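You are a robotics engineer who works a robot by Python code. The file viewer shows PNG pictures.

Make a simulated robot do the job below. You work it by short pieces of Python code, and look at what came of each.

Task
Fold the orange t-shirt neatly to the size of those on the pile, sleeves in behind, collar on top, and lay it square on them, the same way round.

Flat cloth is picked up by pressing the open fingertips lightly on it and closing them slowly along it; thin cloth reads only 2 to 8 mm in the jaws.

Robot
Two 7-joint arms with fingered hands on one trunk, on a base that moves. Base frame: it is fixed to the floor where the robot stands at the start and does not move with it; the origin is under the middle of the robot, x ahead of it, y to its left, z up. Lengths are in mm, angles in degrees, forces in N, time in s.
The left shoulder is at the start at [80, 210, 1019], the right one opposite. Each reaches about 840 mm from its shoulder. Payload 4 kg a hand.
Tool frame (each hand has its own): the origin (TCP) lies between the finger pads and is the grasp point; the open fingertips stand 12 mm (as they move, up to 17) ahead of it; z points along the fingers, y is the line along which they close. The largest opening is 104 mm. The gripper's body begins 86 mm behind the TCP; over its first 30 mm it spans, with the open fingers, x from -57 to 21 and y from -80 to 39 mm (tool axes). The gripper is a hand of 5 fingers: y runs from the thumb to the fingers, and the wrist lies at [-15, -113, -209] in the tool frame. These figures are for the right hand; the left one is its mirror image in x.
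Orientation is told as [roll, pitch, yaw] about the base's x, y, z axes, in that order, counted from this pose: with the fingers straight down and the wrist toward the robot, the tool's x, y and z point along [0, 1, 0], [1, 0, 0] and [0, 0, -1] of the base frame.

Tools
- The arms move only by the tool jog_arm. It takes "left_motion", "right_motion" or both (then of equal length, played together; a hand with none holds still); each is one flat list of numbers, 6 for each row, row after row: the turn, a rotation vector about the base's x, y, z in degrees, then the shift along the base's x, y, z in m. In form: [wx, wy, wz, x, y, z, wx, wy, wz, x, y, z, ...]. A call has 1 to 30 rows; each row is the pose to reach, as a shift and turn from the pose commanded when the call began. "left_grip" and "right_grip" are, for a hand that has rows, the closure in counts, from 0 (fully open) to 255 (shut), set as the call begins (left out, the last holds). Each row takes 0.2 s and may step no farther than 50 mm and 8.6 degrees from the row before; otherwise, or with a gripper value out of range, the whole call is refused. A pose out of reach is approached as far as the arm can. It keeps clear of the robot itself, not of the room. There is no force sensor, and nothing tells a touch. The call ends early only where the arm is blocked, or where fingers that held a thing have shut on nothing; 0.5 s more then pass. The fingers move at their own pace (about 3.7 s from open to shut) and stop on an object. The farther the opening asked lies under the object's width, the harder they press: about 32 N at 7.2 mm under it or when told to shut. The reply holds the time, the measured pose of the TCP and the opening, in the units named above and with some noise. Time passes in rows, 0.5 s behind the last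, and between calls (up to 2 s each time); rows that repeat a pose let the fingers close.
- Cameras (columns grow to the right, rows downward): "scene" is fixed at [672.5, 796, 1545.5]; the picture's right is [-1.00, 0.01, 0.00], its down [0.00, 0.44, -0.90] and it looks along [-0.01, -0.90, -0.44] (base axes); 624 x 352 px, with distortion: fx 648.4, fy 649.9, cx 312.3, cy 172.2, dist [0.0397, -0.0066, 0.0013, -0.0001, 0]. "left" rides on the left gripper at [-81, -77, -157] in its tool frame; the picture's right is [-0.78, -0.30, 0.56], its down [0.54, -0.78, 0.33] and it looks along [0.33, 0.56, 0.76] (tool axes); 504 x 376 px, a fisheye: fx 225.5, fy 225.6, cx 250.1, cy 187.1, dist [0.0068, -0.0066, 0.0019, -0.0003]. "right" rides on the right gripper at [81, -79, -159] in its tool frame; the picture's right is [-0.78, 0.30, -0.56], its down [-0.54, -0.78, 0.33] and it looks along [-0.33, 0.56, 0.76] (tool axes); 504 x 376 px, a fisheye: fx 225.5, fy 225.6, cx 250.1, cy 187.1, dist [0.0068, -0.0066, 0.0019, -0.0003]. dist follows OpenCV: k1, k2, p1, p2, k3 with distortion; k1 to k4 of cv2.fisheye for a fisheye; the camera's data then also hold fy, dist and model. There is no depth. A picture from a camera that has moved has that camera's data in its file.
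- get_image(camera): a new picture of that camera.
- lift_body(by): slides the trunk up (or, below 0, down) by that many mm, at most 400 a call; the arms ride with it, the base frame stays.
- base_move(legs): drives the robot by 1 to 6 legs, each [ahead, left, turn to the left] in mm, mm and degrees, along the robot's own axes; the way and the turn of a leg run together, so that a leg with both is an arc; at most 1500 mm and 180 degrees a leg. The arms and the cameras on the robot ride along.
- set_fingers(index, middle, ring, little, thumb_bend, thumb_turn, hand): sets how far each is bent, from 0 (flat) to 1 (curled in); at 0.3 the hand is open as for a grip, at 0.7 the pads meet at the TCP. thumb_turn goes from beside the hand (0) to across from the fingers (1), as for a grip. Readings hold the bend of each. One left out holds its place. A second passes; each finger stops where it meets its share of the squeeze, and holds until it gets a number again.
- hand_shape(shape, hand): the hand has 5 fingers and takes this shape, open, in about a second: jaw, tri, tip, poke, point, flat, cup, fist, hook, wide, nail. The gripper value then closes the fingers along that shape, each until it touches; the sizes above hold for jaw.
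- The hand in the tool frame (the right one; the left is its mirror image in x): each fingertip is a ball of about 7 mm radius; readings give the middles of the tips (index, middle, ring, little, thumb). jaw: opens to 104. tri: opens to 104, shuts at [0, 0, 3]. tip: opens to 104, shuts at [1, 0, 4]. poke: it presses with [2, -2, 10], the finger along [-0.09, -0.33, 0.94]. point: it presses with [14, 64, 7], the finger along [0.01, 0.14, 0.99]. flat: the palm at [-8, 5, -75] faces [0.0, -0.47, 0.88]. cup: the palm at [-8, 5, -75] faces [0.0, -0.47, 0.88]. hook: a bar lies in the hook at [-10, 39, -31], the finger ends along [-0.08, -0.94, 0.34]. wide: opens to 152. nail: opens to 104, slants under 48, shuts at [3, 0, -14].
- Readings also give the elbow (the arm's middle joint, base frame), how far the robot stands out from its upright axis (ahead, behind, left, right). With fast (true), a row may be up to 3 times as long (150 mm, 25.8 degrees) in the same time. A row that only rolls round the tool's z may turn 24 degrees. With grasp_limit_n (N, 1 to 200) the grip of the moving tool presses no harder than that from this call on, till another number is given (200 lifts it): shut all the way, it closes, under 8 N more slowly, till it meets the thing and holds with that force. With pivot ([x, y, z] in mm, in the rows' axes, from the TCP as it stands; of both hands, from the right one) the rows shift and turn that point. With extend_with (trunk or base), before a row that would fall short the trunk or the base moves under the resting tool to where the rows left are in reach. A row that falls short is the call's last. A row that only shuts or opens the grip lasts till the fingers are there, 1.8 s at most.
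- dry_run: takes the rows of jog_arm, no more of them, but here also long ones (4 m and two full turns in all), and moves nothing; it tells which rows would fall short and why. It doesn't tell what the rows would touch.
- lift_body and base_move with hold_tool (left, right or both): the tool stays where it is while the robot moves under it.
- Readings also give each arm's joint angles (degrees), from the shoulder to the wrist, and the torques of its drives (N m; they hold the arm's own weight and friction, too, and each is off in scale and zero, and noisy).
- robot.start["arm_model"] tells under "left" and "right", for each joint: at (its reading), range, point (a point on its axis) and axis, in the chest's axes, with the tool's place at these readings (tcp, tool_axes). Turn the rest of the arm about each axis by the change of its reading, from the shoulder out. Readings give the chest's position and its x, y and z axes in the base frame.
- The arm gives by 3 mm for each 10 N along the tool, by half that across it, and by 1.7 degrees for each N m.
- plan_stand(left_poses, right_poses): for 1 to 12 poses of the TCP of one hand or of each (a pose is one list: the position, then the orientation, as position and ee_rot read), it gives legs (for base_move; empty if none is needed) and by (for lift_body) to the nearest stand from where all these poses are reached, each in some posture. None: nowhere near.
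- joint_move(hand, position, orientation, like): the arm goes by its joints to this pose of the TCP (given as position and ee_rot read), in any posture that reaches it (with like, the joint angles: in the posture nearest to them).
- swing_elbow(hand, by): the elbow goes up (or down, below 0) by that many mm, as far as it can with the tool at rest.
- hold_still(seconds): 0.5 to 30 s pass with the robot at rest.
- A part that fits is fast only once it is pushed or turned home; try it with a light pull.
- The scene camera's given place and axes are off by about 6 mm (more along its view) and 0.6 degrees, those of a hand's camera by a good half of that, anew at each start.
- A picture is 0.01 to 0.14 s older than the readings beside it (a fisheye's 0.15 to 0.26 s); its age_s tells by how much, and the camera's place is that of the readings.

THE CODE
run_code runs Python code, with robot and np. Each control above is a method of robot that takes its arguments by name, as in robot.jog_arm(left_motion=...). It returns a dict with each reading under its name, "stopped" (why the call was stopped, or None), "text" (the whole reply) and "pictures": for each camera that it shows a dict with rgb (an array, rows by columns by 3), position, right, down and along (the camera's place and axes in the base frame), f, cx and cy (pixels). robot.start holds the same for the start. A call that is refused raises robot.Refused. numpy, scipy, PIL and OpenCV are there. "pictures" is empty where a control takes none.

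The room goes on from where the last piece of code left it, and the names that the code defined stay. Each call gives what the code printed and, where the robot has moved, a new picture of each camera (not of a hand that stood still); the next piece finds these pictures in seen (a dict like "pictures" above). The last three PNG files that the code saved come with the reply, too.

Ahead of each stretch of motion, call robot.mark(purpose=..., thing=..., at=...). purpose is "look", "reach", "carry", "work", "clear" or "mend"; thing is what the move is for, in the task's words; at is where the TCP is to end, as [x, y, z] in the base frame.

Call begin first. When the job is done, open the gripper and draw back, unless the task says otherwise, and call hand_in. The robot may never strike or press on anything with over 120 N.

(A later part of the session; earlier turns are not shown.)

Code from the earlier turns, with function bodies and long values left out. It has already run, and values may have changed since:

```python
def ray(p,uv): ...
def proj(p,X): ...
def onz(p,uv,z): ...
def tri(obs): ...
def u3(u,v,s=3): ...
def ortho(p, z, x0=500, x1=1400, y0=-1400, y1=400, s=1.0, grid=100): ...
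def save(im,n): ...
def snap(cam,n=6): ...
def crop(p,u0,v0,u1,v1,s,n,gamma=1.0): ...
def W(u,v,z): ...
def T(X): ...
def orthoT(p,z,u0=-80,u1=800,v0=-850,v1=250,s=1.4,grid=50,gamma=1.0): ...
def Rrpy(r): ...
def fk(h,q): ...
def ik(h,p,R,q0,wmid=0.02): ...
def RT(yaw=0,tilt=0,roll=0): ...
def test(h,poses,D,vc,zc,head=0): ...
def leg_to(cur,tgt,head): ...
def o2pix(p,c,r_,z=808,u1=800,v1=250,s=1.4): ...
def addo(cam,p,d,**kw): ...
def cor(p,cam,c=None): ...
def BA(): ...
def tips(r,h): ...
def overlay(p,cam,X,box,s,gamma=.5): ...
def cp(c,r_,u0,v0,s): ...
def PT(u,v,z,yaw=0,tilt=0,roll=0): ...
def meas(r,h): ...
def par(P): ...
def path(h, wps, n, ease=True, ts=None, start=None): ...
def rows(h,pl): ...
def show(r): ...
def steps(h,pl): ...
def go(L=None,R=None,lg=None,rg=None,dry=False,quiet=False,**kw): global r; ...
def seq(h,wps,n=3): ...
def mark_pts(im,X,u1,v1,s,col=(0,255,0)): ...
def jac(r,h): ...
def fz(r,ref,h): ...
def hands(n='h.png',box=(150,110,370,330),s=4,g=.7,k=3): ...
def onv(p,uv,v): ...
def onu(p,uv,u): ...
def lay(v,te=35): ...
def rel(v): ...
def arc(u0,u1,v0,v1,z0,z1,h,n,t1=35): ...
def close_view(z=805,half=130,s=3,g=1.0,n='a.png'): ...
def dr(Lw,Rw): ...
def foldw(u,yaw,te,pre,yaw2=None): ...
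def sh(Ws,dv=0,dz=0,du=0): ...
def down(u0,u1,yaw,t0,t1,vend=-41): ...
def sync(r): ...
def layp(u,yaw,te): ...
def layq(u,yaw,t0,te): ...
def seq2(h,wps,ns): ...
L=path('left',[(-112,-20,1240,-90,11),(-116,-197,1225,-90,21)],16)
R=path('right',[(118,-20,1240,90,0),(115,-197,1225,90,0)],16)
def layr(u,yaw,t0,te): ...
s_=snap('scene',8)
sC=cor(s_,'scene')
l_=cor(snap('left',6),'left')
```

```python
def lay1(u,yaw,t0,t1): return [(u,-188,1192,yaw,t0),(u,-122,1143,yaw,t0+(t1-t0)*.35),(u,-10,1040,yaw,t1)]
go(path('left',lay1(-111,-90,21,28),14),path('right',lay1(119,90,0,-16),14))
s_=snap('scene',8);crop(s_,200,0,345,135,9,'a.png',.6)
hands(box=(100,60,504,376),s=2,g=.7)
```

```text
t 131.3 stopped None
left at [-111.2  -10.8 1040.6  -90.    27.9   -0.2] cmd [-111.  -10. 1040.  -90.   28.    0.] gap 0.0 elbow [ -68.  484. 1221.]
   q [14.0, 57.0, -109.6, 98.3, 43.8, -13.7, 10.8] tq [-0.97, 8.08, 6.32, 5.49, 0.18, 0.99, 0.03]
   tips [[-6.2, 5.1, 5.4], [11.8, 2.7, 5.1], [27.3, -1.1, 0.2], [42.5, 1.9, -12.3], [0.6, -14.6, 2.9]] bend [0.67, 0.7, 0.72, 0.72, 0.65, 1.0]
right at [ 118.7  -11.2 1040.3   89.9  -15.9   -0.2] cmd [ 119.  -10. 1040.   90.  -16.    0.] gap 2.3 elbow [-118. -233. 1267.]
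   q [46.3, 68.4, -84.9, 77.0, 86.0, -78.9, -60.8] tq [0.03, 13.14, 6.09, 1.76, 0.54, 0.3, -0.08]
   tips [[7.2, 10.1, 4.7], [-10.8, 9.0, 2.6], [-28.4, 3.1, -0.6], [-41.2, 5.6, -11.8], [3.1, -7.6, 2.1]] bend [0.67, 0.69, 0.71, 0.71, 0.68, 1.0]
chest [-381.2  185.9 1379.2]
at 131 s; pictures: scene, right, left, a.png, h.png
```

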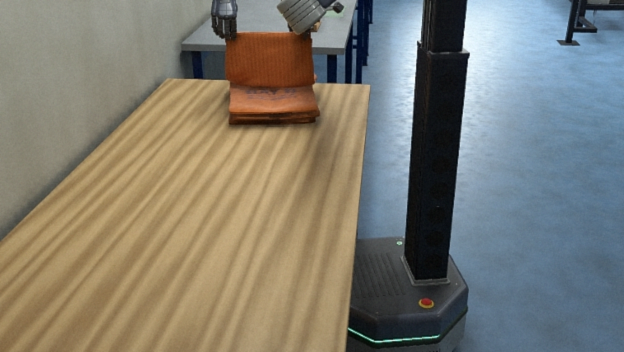

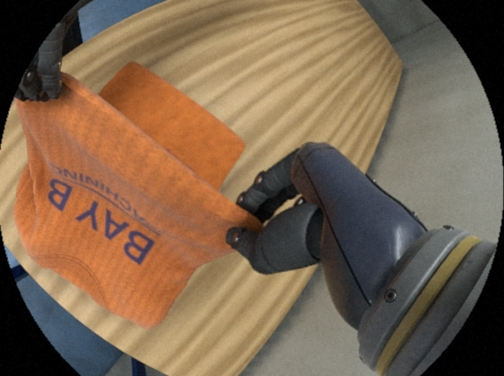

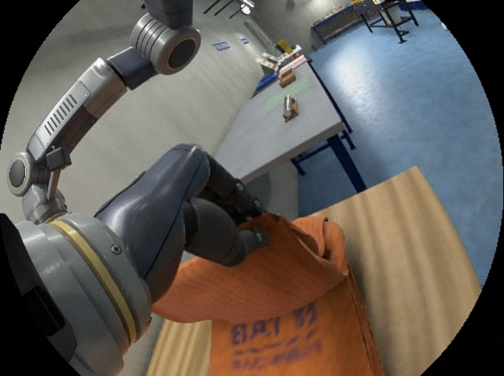

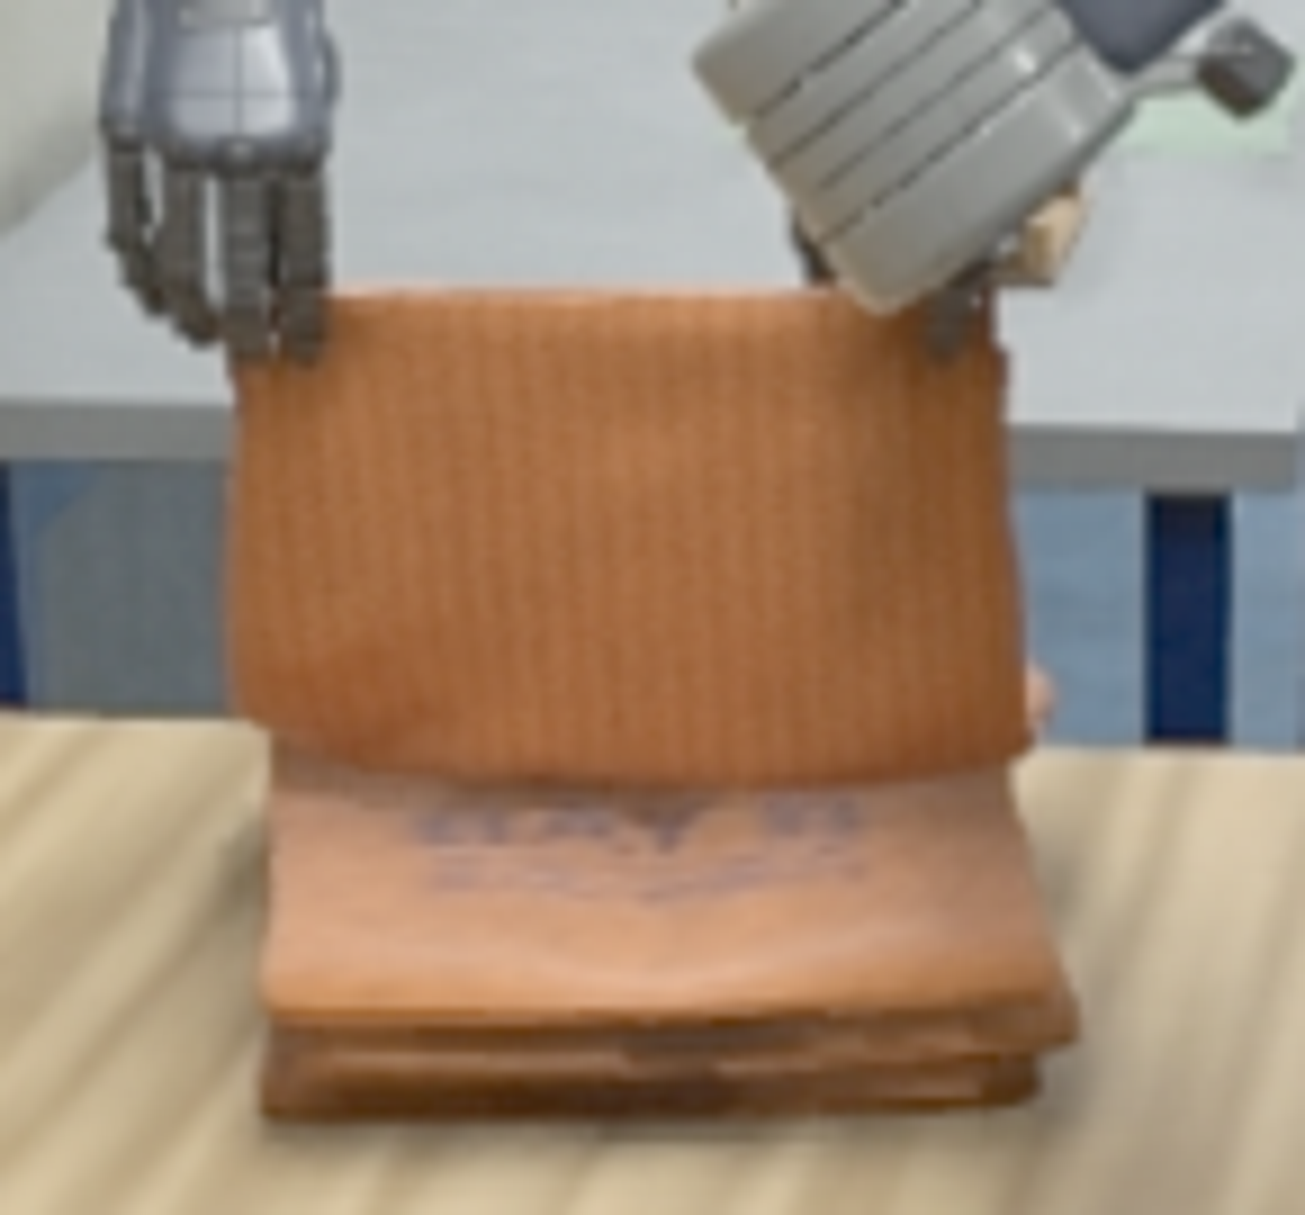

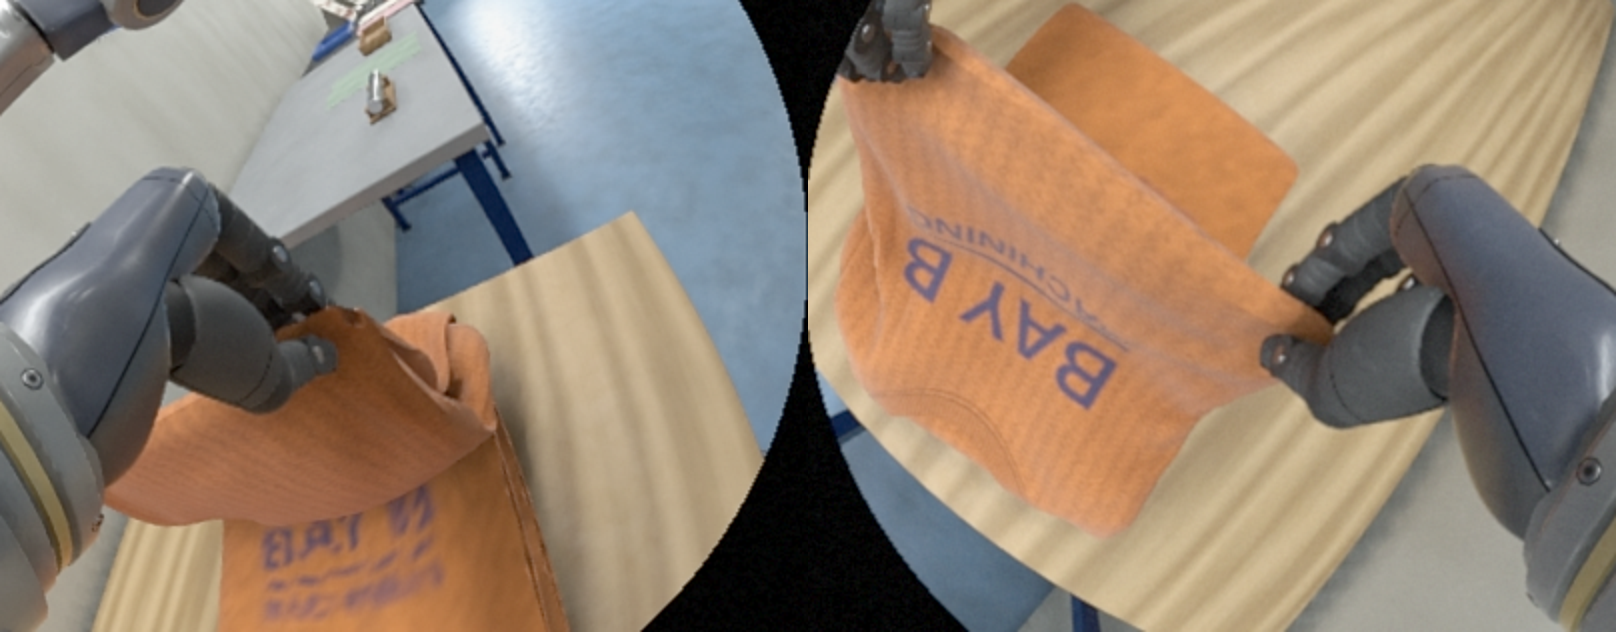

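```python
r_=cor(snap('right',8),'right');l_=cor(snap('left',8),'left')
crop(r_,0,140,230,350,7,'a.png',1.0);crop(l_,270,195,370,300,12,'b.png',.6)
print(T(r_['position']))
save(orthoT(r_,865,u0=-200,u1=200,v0=-240,v1=100,s=3),'c.png')
```

```text
[  44.6  -39.8 1207.6]
at 131 s; pictures: a.png, b.png, c.png
```

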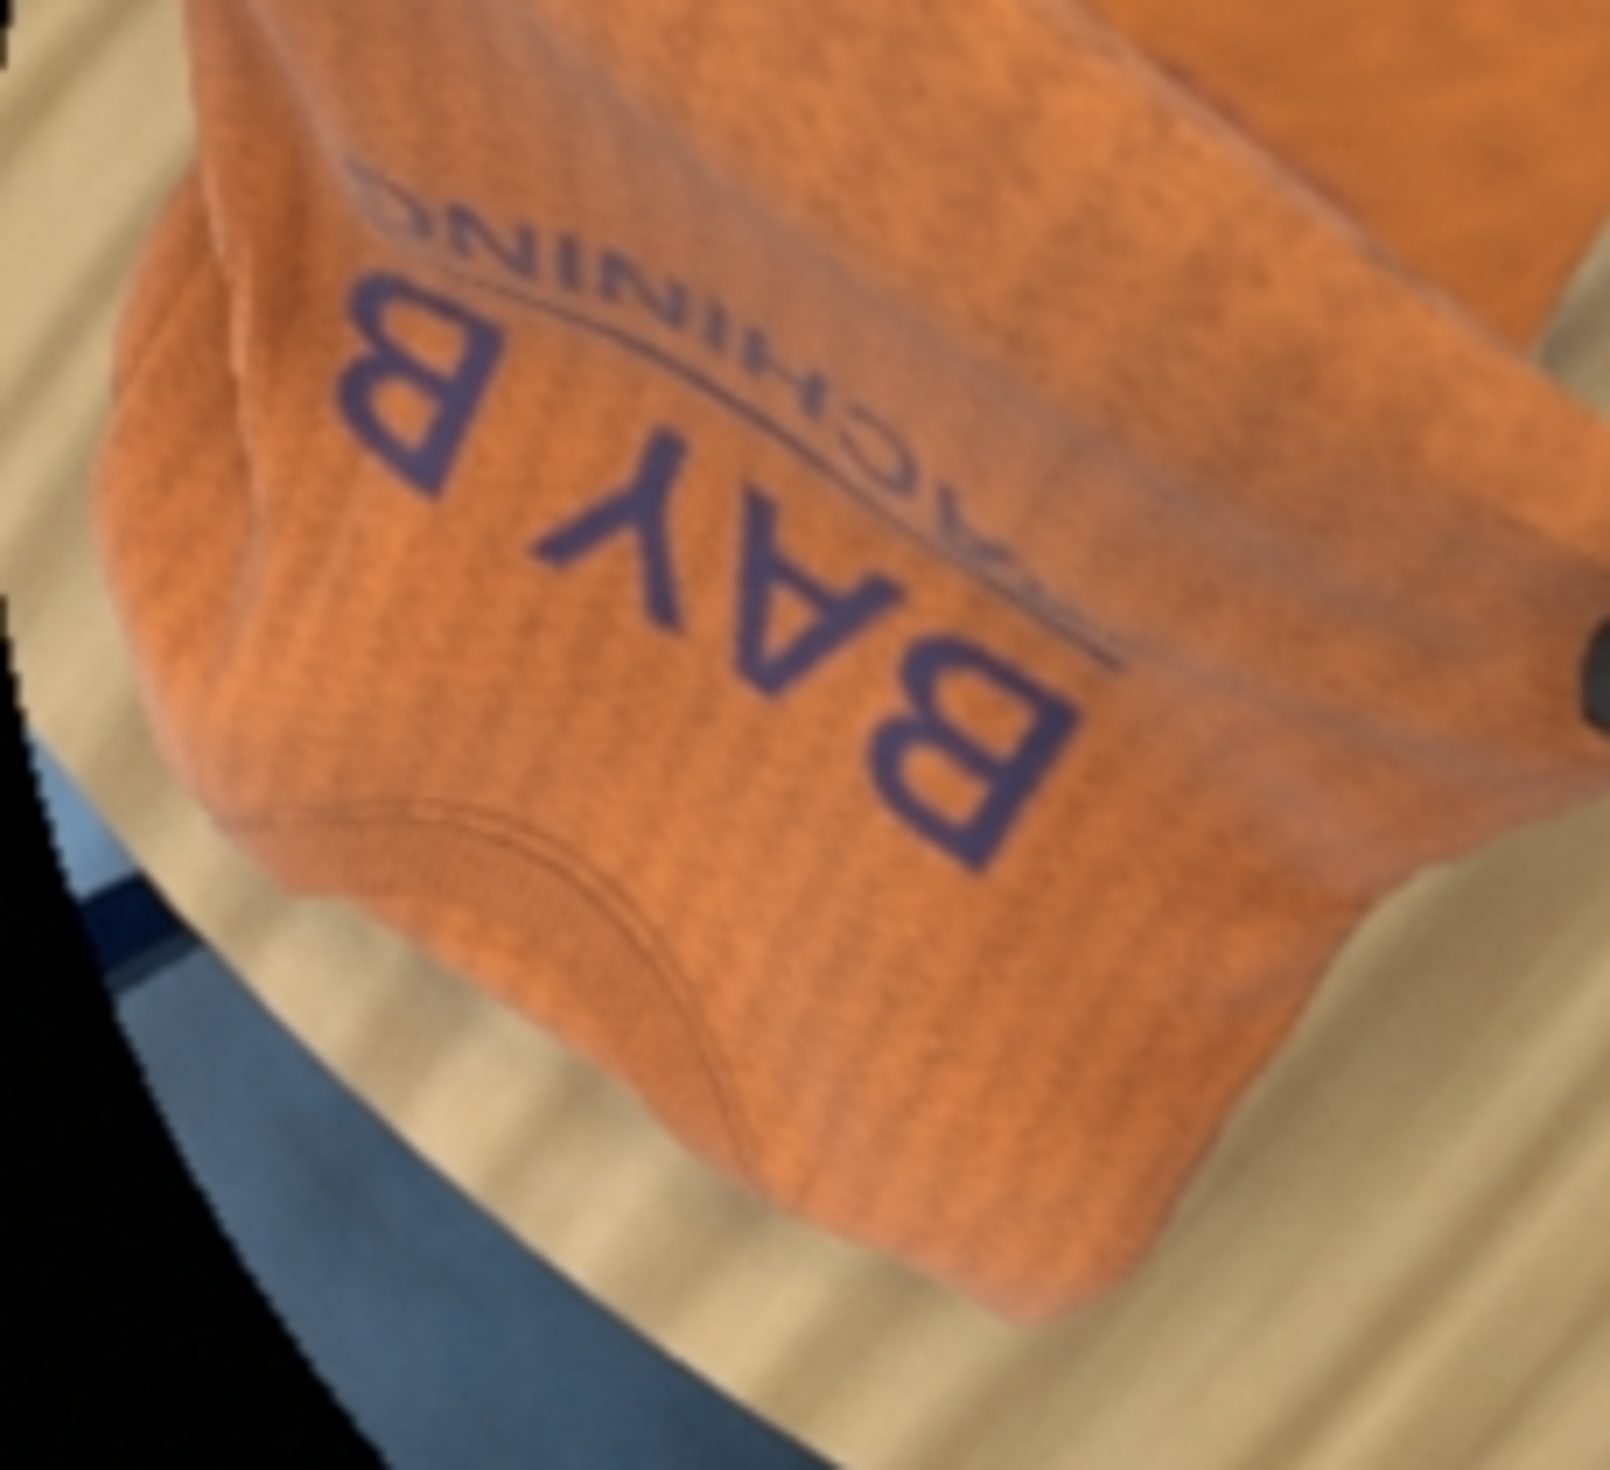

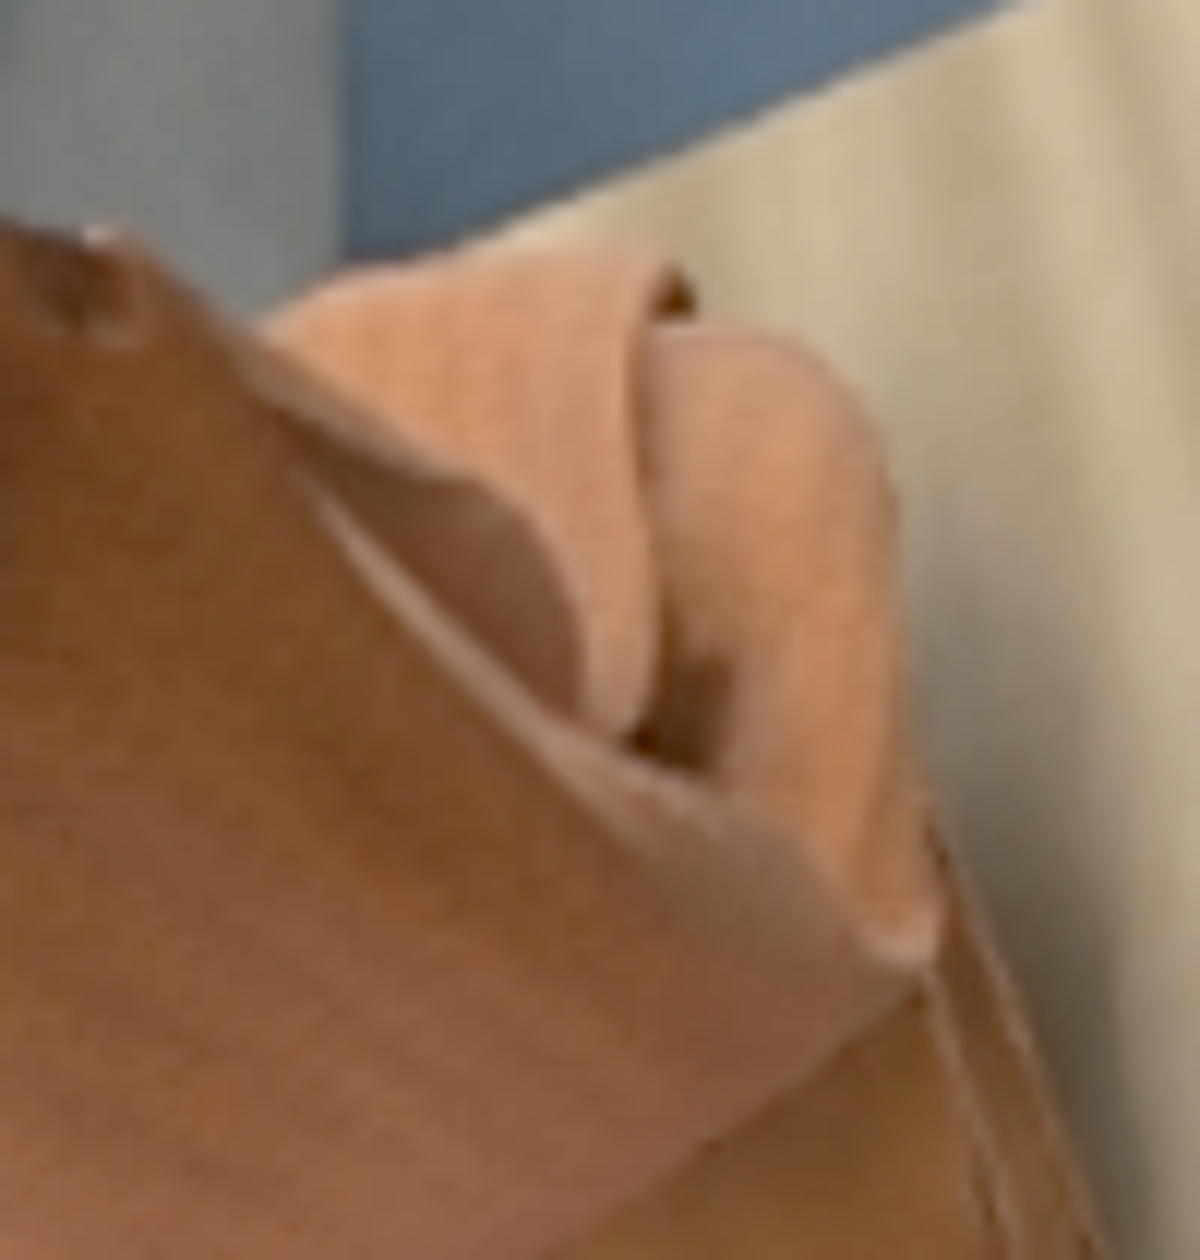

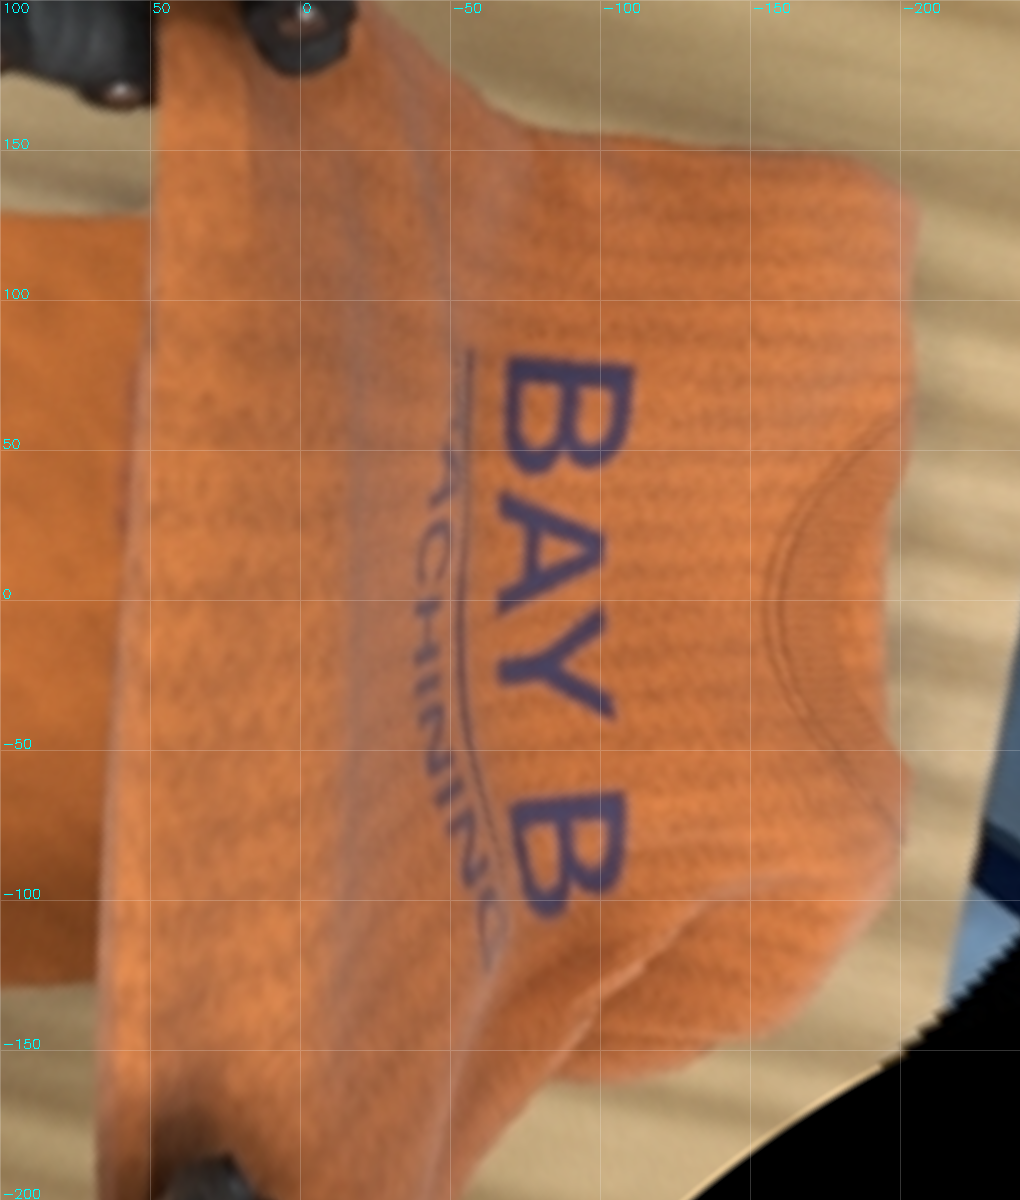

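```python
go(path('left',[(-113,55,990,-90,32),(-114,110,935,-90,36)],10),path('right',[(117,55,990,90,-23),(115,110,935,90,-30)],10))
r_=cor(snap('right',6),'right');l_=cor(snap('left',6),'left')
crop(r_,0,60,280,376,5,'a.png',1.0);crop(l_,220,130,400,330,7,'b.png',.6)
save(orthoT(r_,868,u0=-200,u1=200,v0=-240,v1=180,s=2.6),'c.png')
```

```text
t 134.5 stopped None
left at [-113.6  109.   934.8  -90.    35.6   -0.2] cmd [-114.  110.  935.  -90.   36.   -0.] gap 0.0 elbow [-101.  556. 1230.]
   q [33.1, 57.1, -140.1, 87.3, 37.5, 24.8, 7.0] tq [0.56, 6.54, 4.8, 5.57, 0.12, 1.12, -0.12]
   tips [[-6.2, 5.1, 5.4], [11.8, 2.7, 5.1], [27.3, -1.1, 0.2], [42.5, 1.9, -12.3], [-0.2, -13.6, 3.6]] bend [0.67, 0.7, 0.72, 0.72, 0.65, 1.0]
right at [115.  108.3 935.4  89.9 -29.7   0.1] cmd [115. 110. 935.  90. -30.   0.] gap 2.0 elbow [ -52. -119. 1241.]
   q [18.3, 62.3, -92.3, 62.3, 70.9, -70.2, -42.6] tq [0.0, 14.7, 5.2, 2.16, 0.22, 0.1, 0.0]
   tips [[6.8, 9.0, 3.9], [-10.8, 9.0, 2.6], [-28.4, 3.1, -0.6], [-41.2, 5.6, -11.8], [3.0, -9.5, 1.6]] bend [0.68, 0.69, 0.71, 0.71, 0.68, 1.0]
chest [-381.   186.9 1380.1]
at 135 s; pictures: scene, right, left, a.png, b.png, c.png
```

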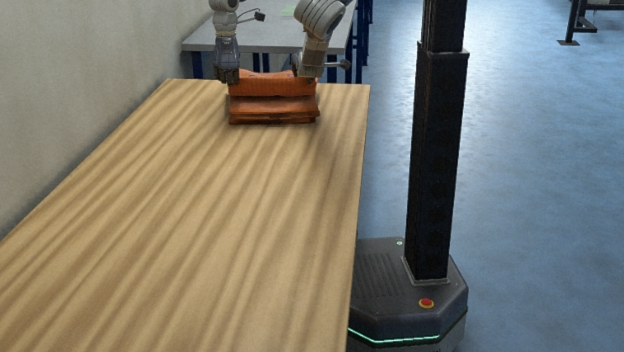

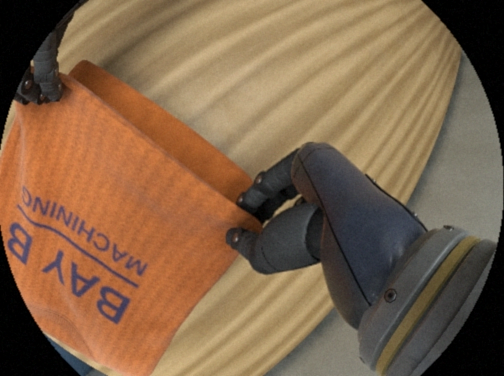

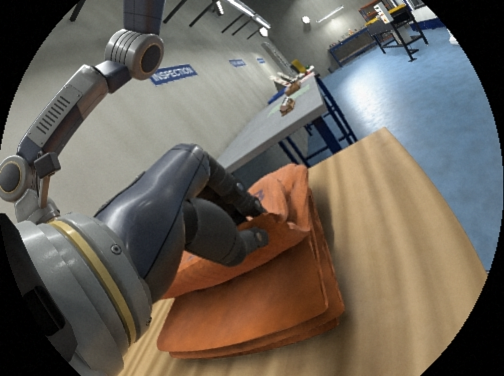

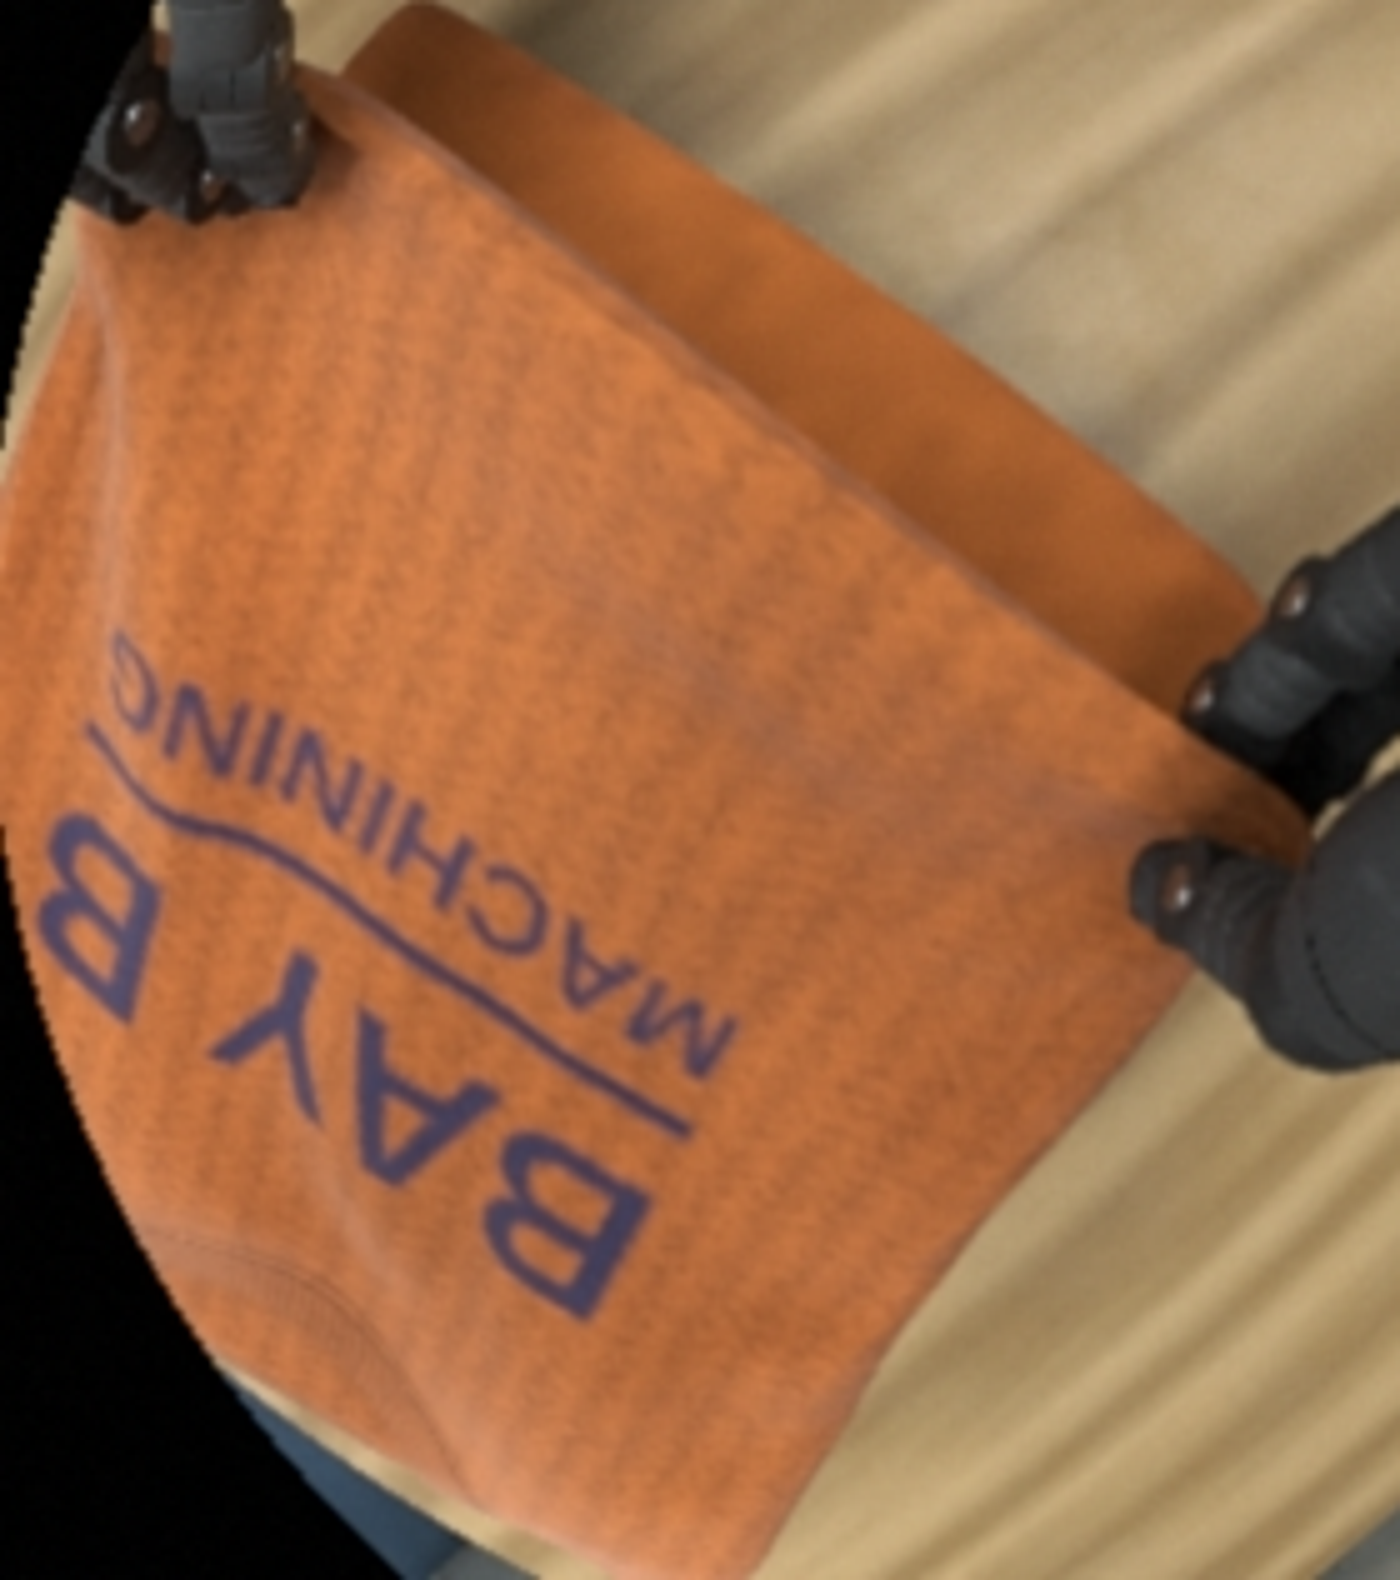

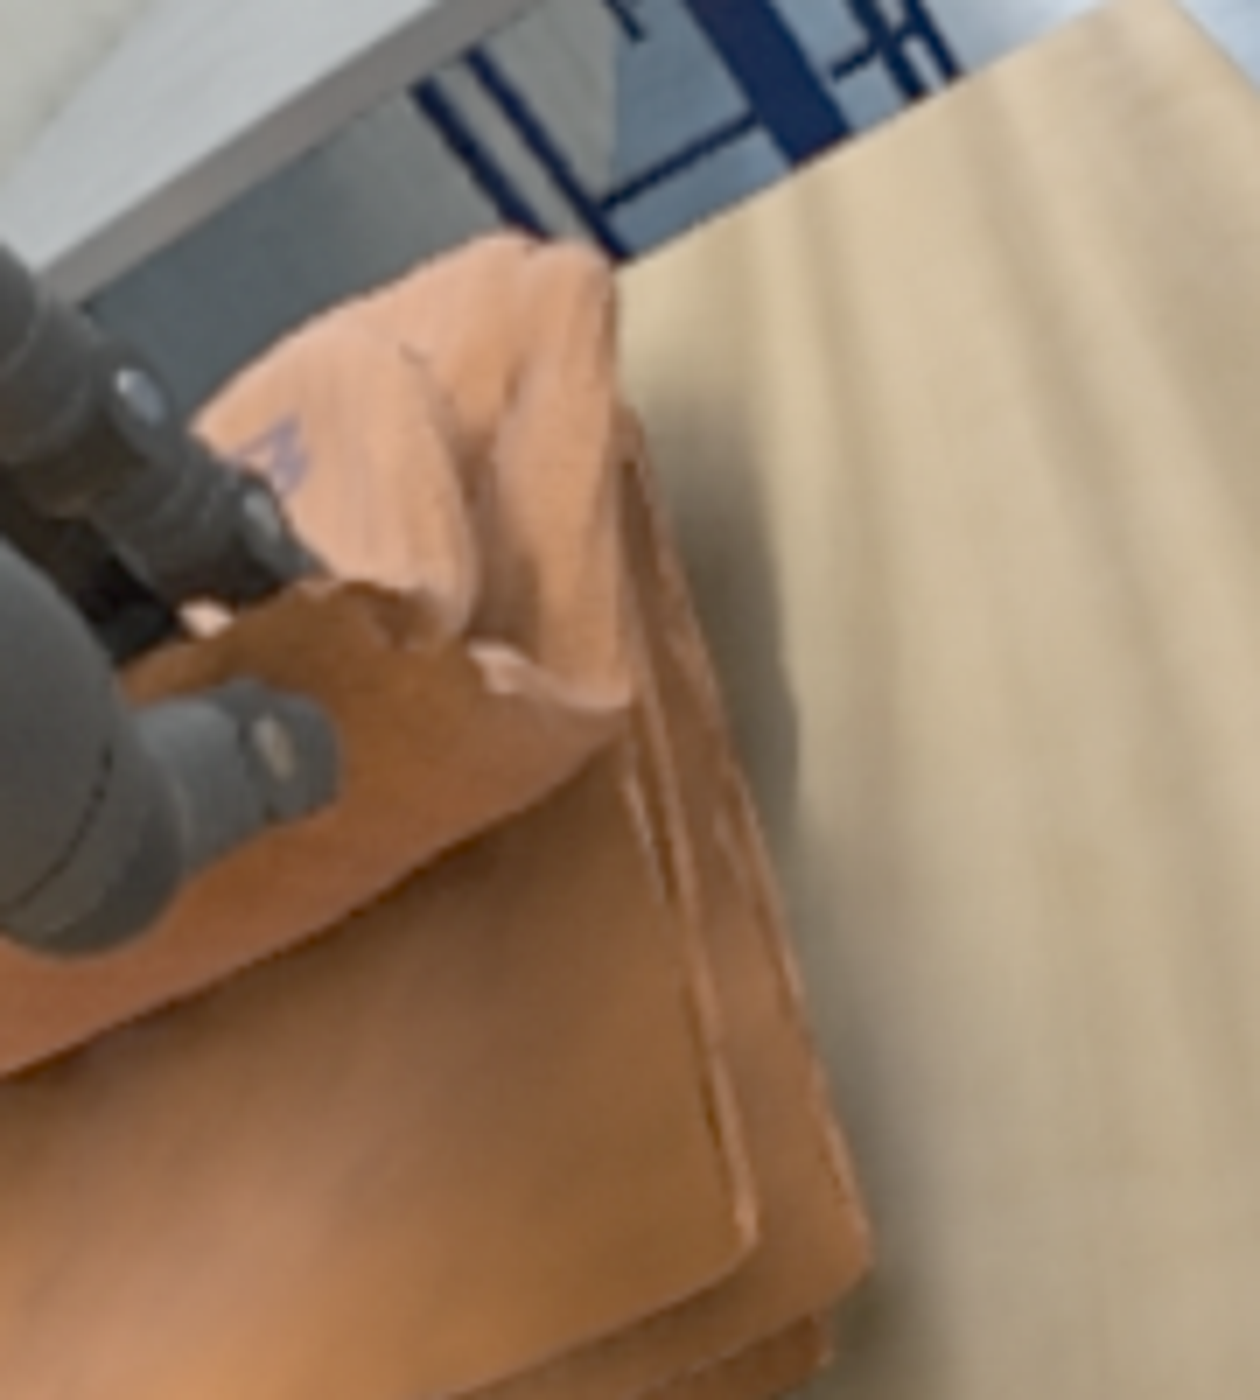

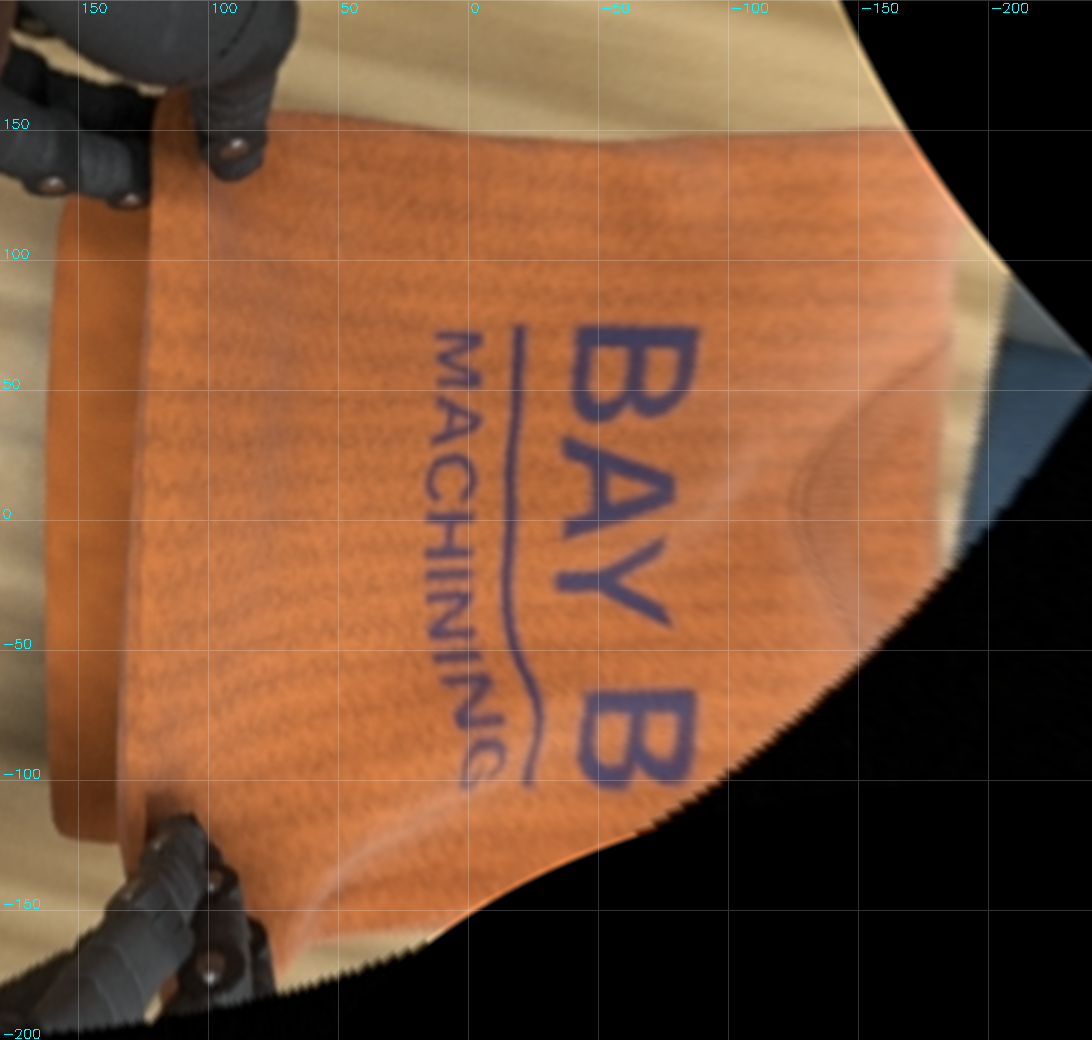

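```python
s_=snap('scene',10);crop(s_,205,45,335,130,12,'a.png',.7)
print(T(l_['position']),T(r_['position']))
# text-line ends and mid from scale: heights of top surface along the printed line (true length 167)
save(orthoT(l_,875,u0=-220,u1=60,v0=-260,v1=200,s=3,gamma=.7),'b.png')
```

```text
[-192.8  271.6 1017.3] [  41.6  120.7 1104.9]
at 135 s; pictures: a.png, b.png
```

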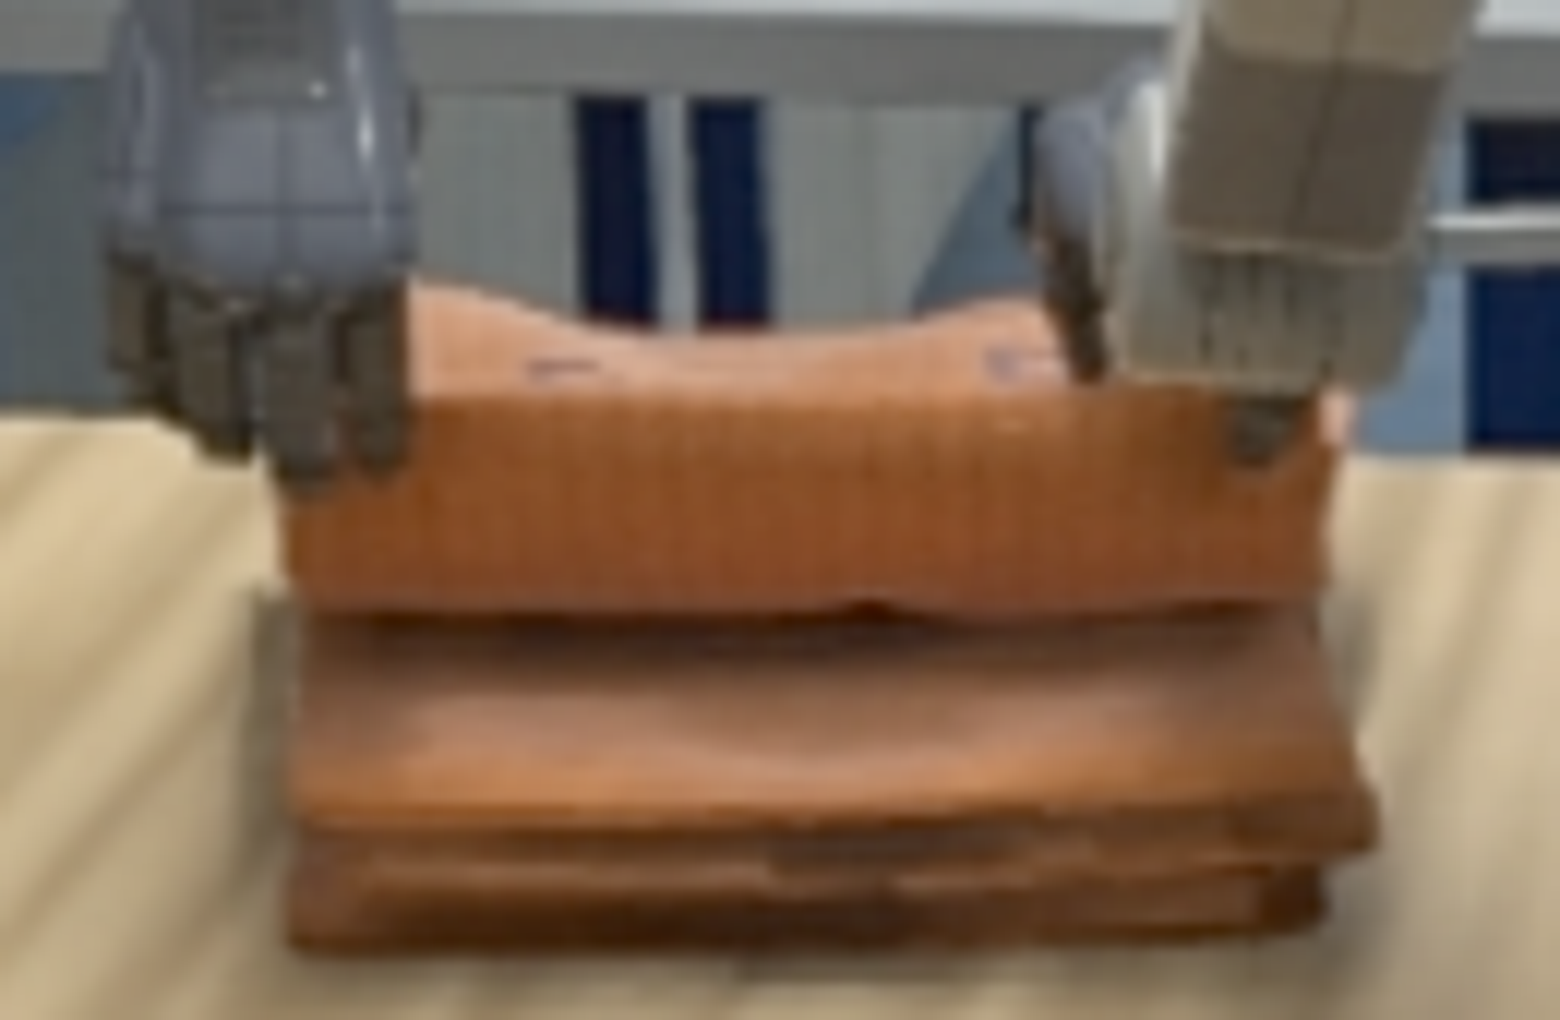

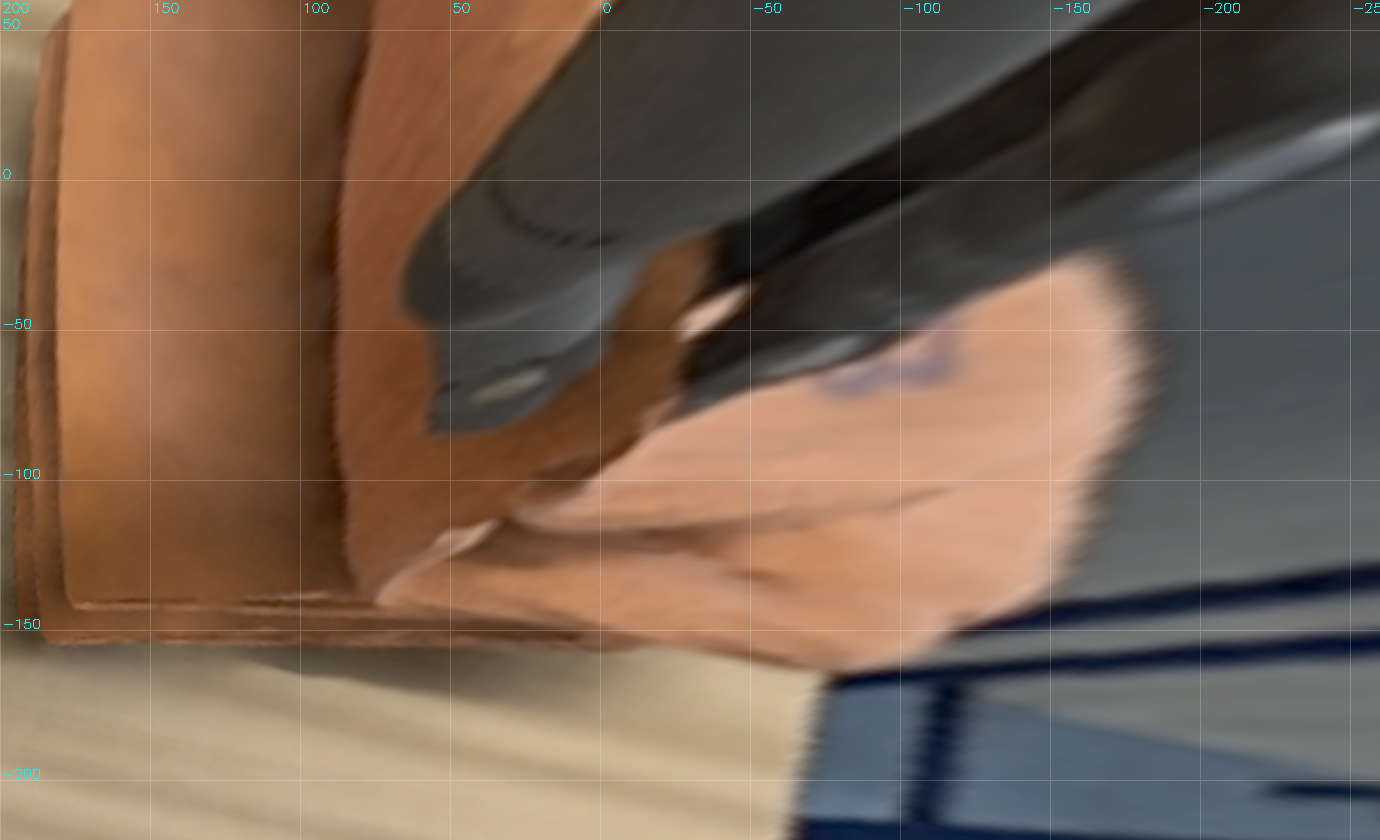

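```python
go(path('left',[(-115,140,908,-90,38),(-115,155,882,-90,40)],7),path('right',[(114,140,908,90,-33),(113,155,882,90,-35)],7))
r_=cor(snap('right',6),'right');l_=cor(snap('left',6),'left');s_=snap('scene',10)
crop(s_,205,45,335,130,12,'a.png',.7);crop(l_,220,130,400,330,7,'b.png',.6)
save(orthoT(r_,872,u0=-200,u1=200,v0=-240,v1=200,s=2.6),'c.png')
```

```text
t 136.5 stopped None
left at [-115.4  153.1  883.8  -90.4   40.     0.3] cmd [-115.  155.  882.  -90.   40.    0.] gap 0.0 elbow [-127.  561. 1206.]
   q [38.0, 51.3, -146.7, 73.1, 28.8, 41.9, 10.2] tq [0.11, 7.99, 2.36, 3.68, 0.12, 0.39, -0.02]
   tips [[-6.2, 5.1, 5.4], [12.6, 3.9, 6.2], [26.8, 0.6, 0.0], [42.5, 1.9, -12.3], [-0.2, -13.6, 3.6]] bend [0.67, 0.7, 0.72, 0.72, 0.65, 1.0]
right at [112.8 152.9 882.1  89.8 -34.8  -0.2] cmd [113. 155. 882.  90. -35.   0.] gap 2.0 elbow [ -42.  -47. 1229.]
   q [2.4, 59.5, -93.0, 45.9, 70.1, -65.5, -40.6] tq [-0.54, 14.97, 4.27, 1.62, 0.18, 0.2, -0.06]
   tips [[6.8, 9.0, 3.9], [-10.8, 9.0, 2.6], [-28.4, 3.1, -0.6], [-41.2, 5.6, -11.8], [3.0, -9.5, 1.6]] bend [0.68, 0.69, 0.71, 0.71, 0.68, 1.0]
chest [-381.5  187.2 1380. ]
at 137 s; pictures: scene, right, left, a.png, b.png, c.png
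```

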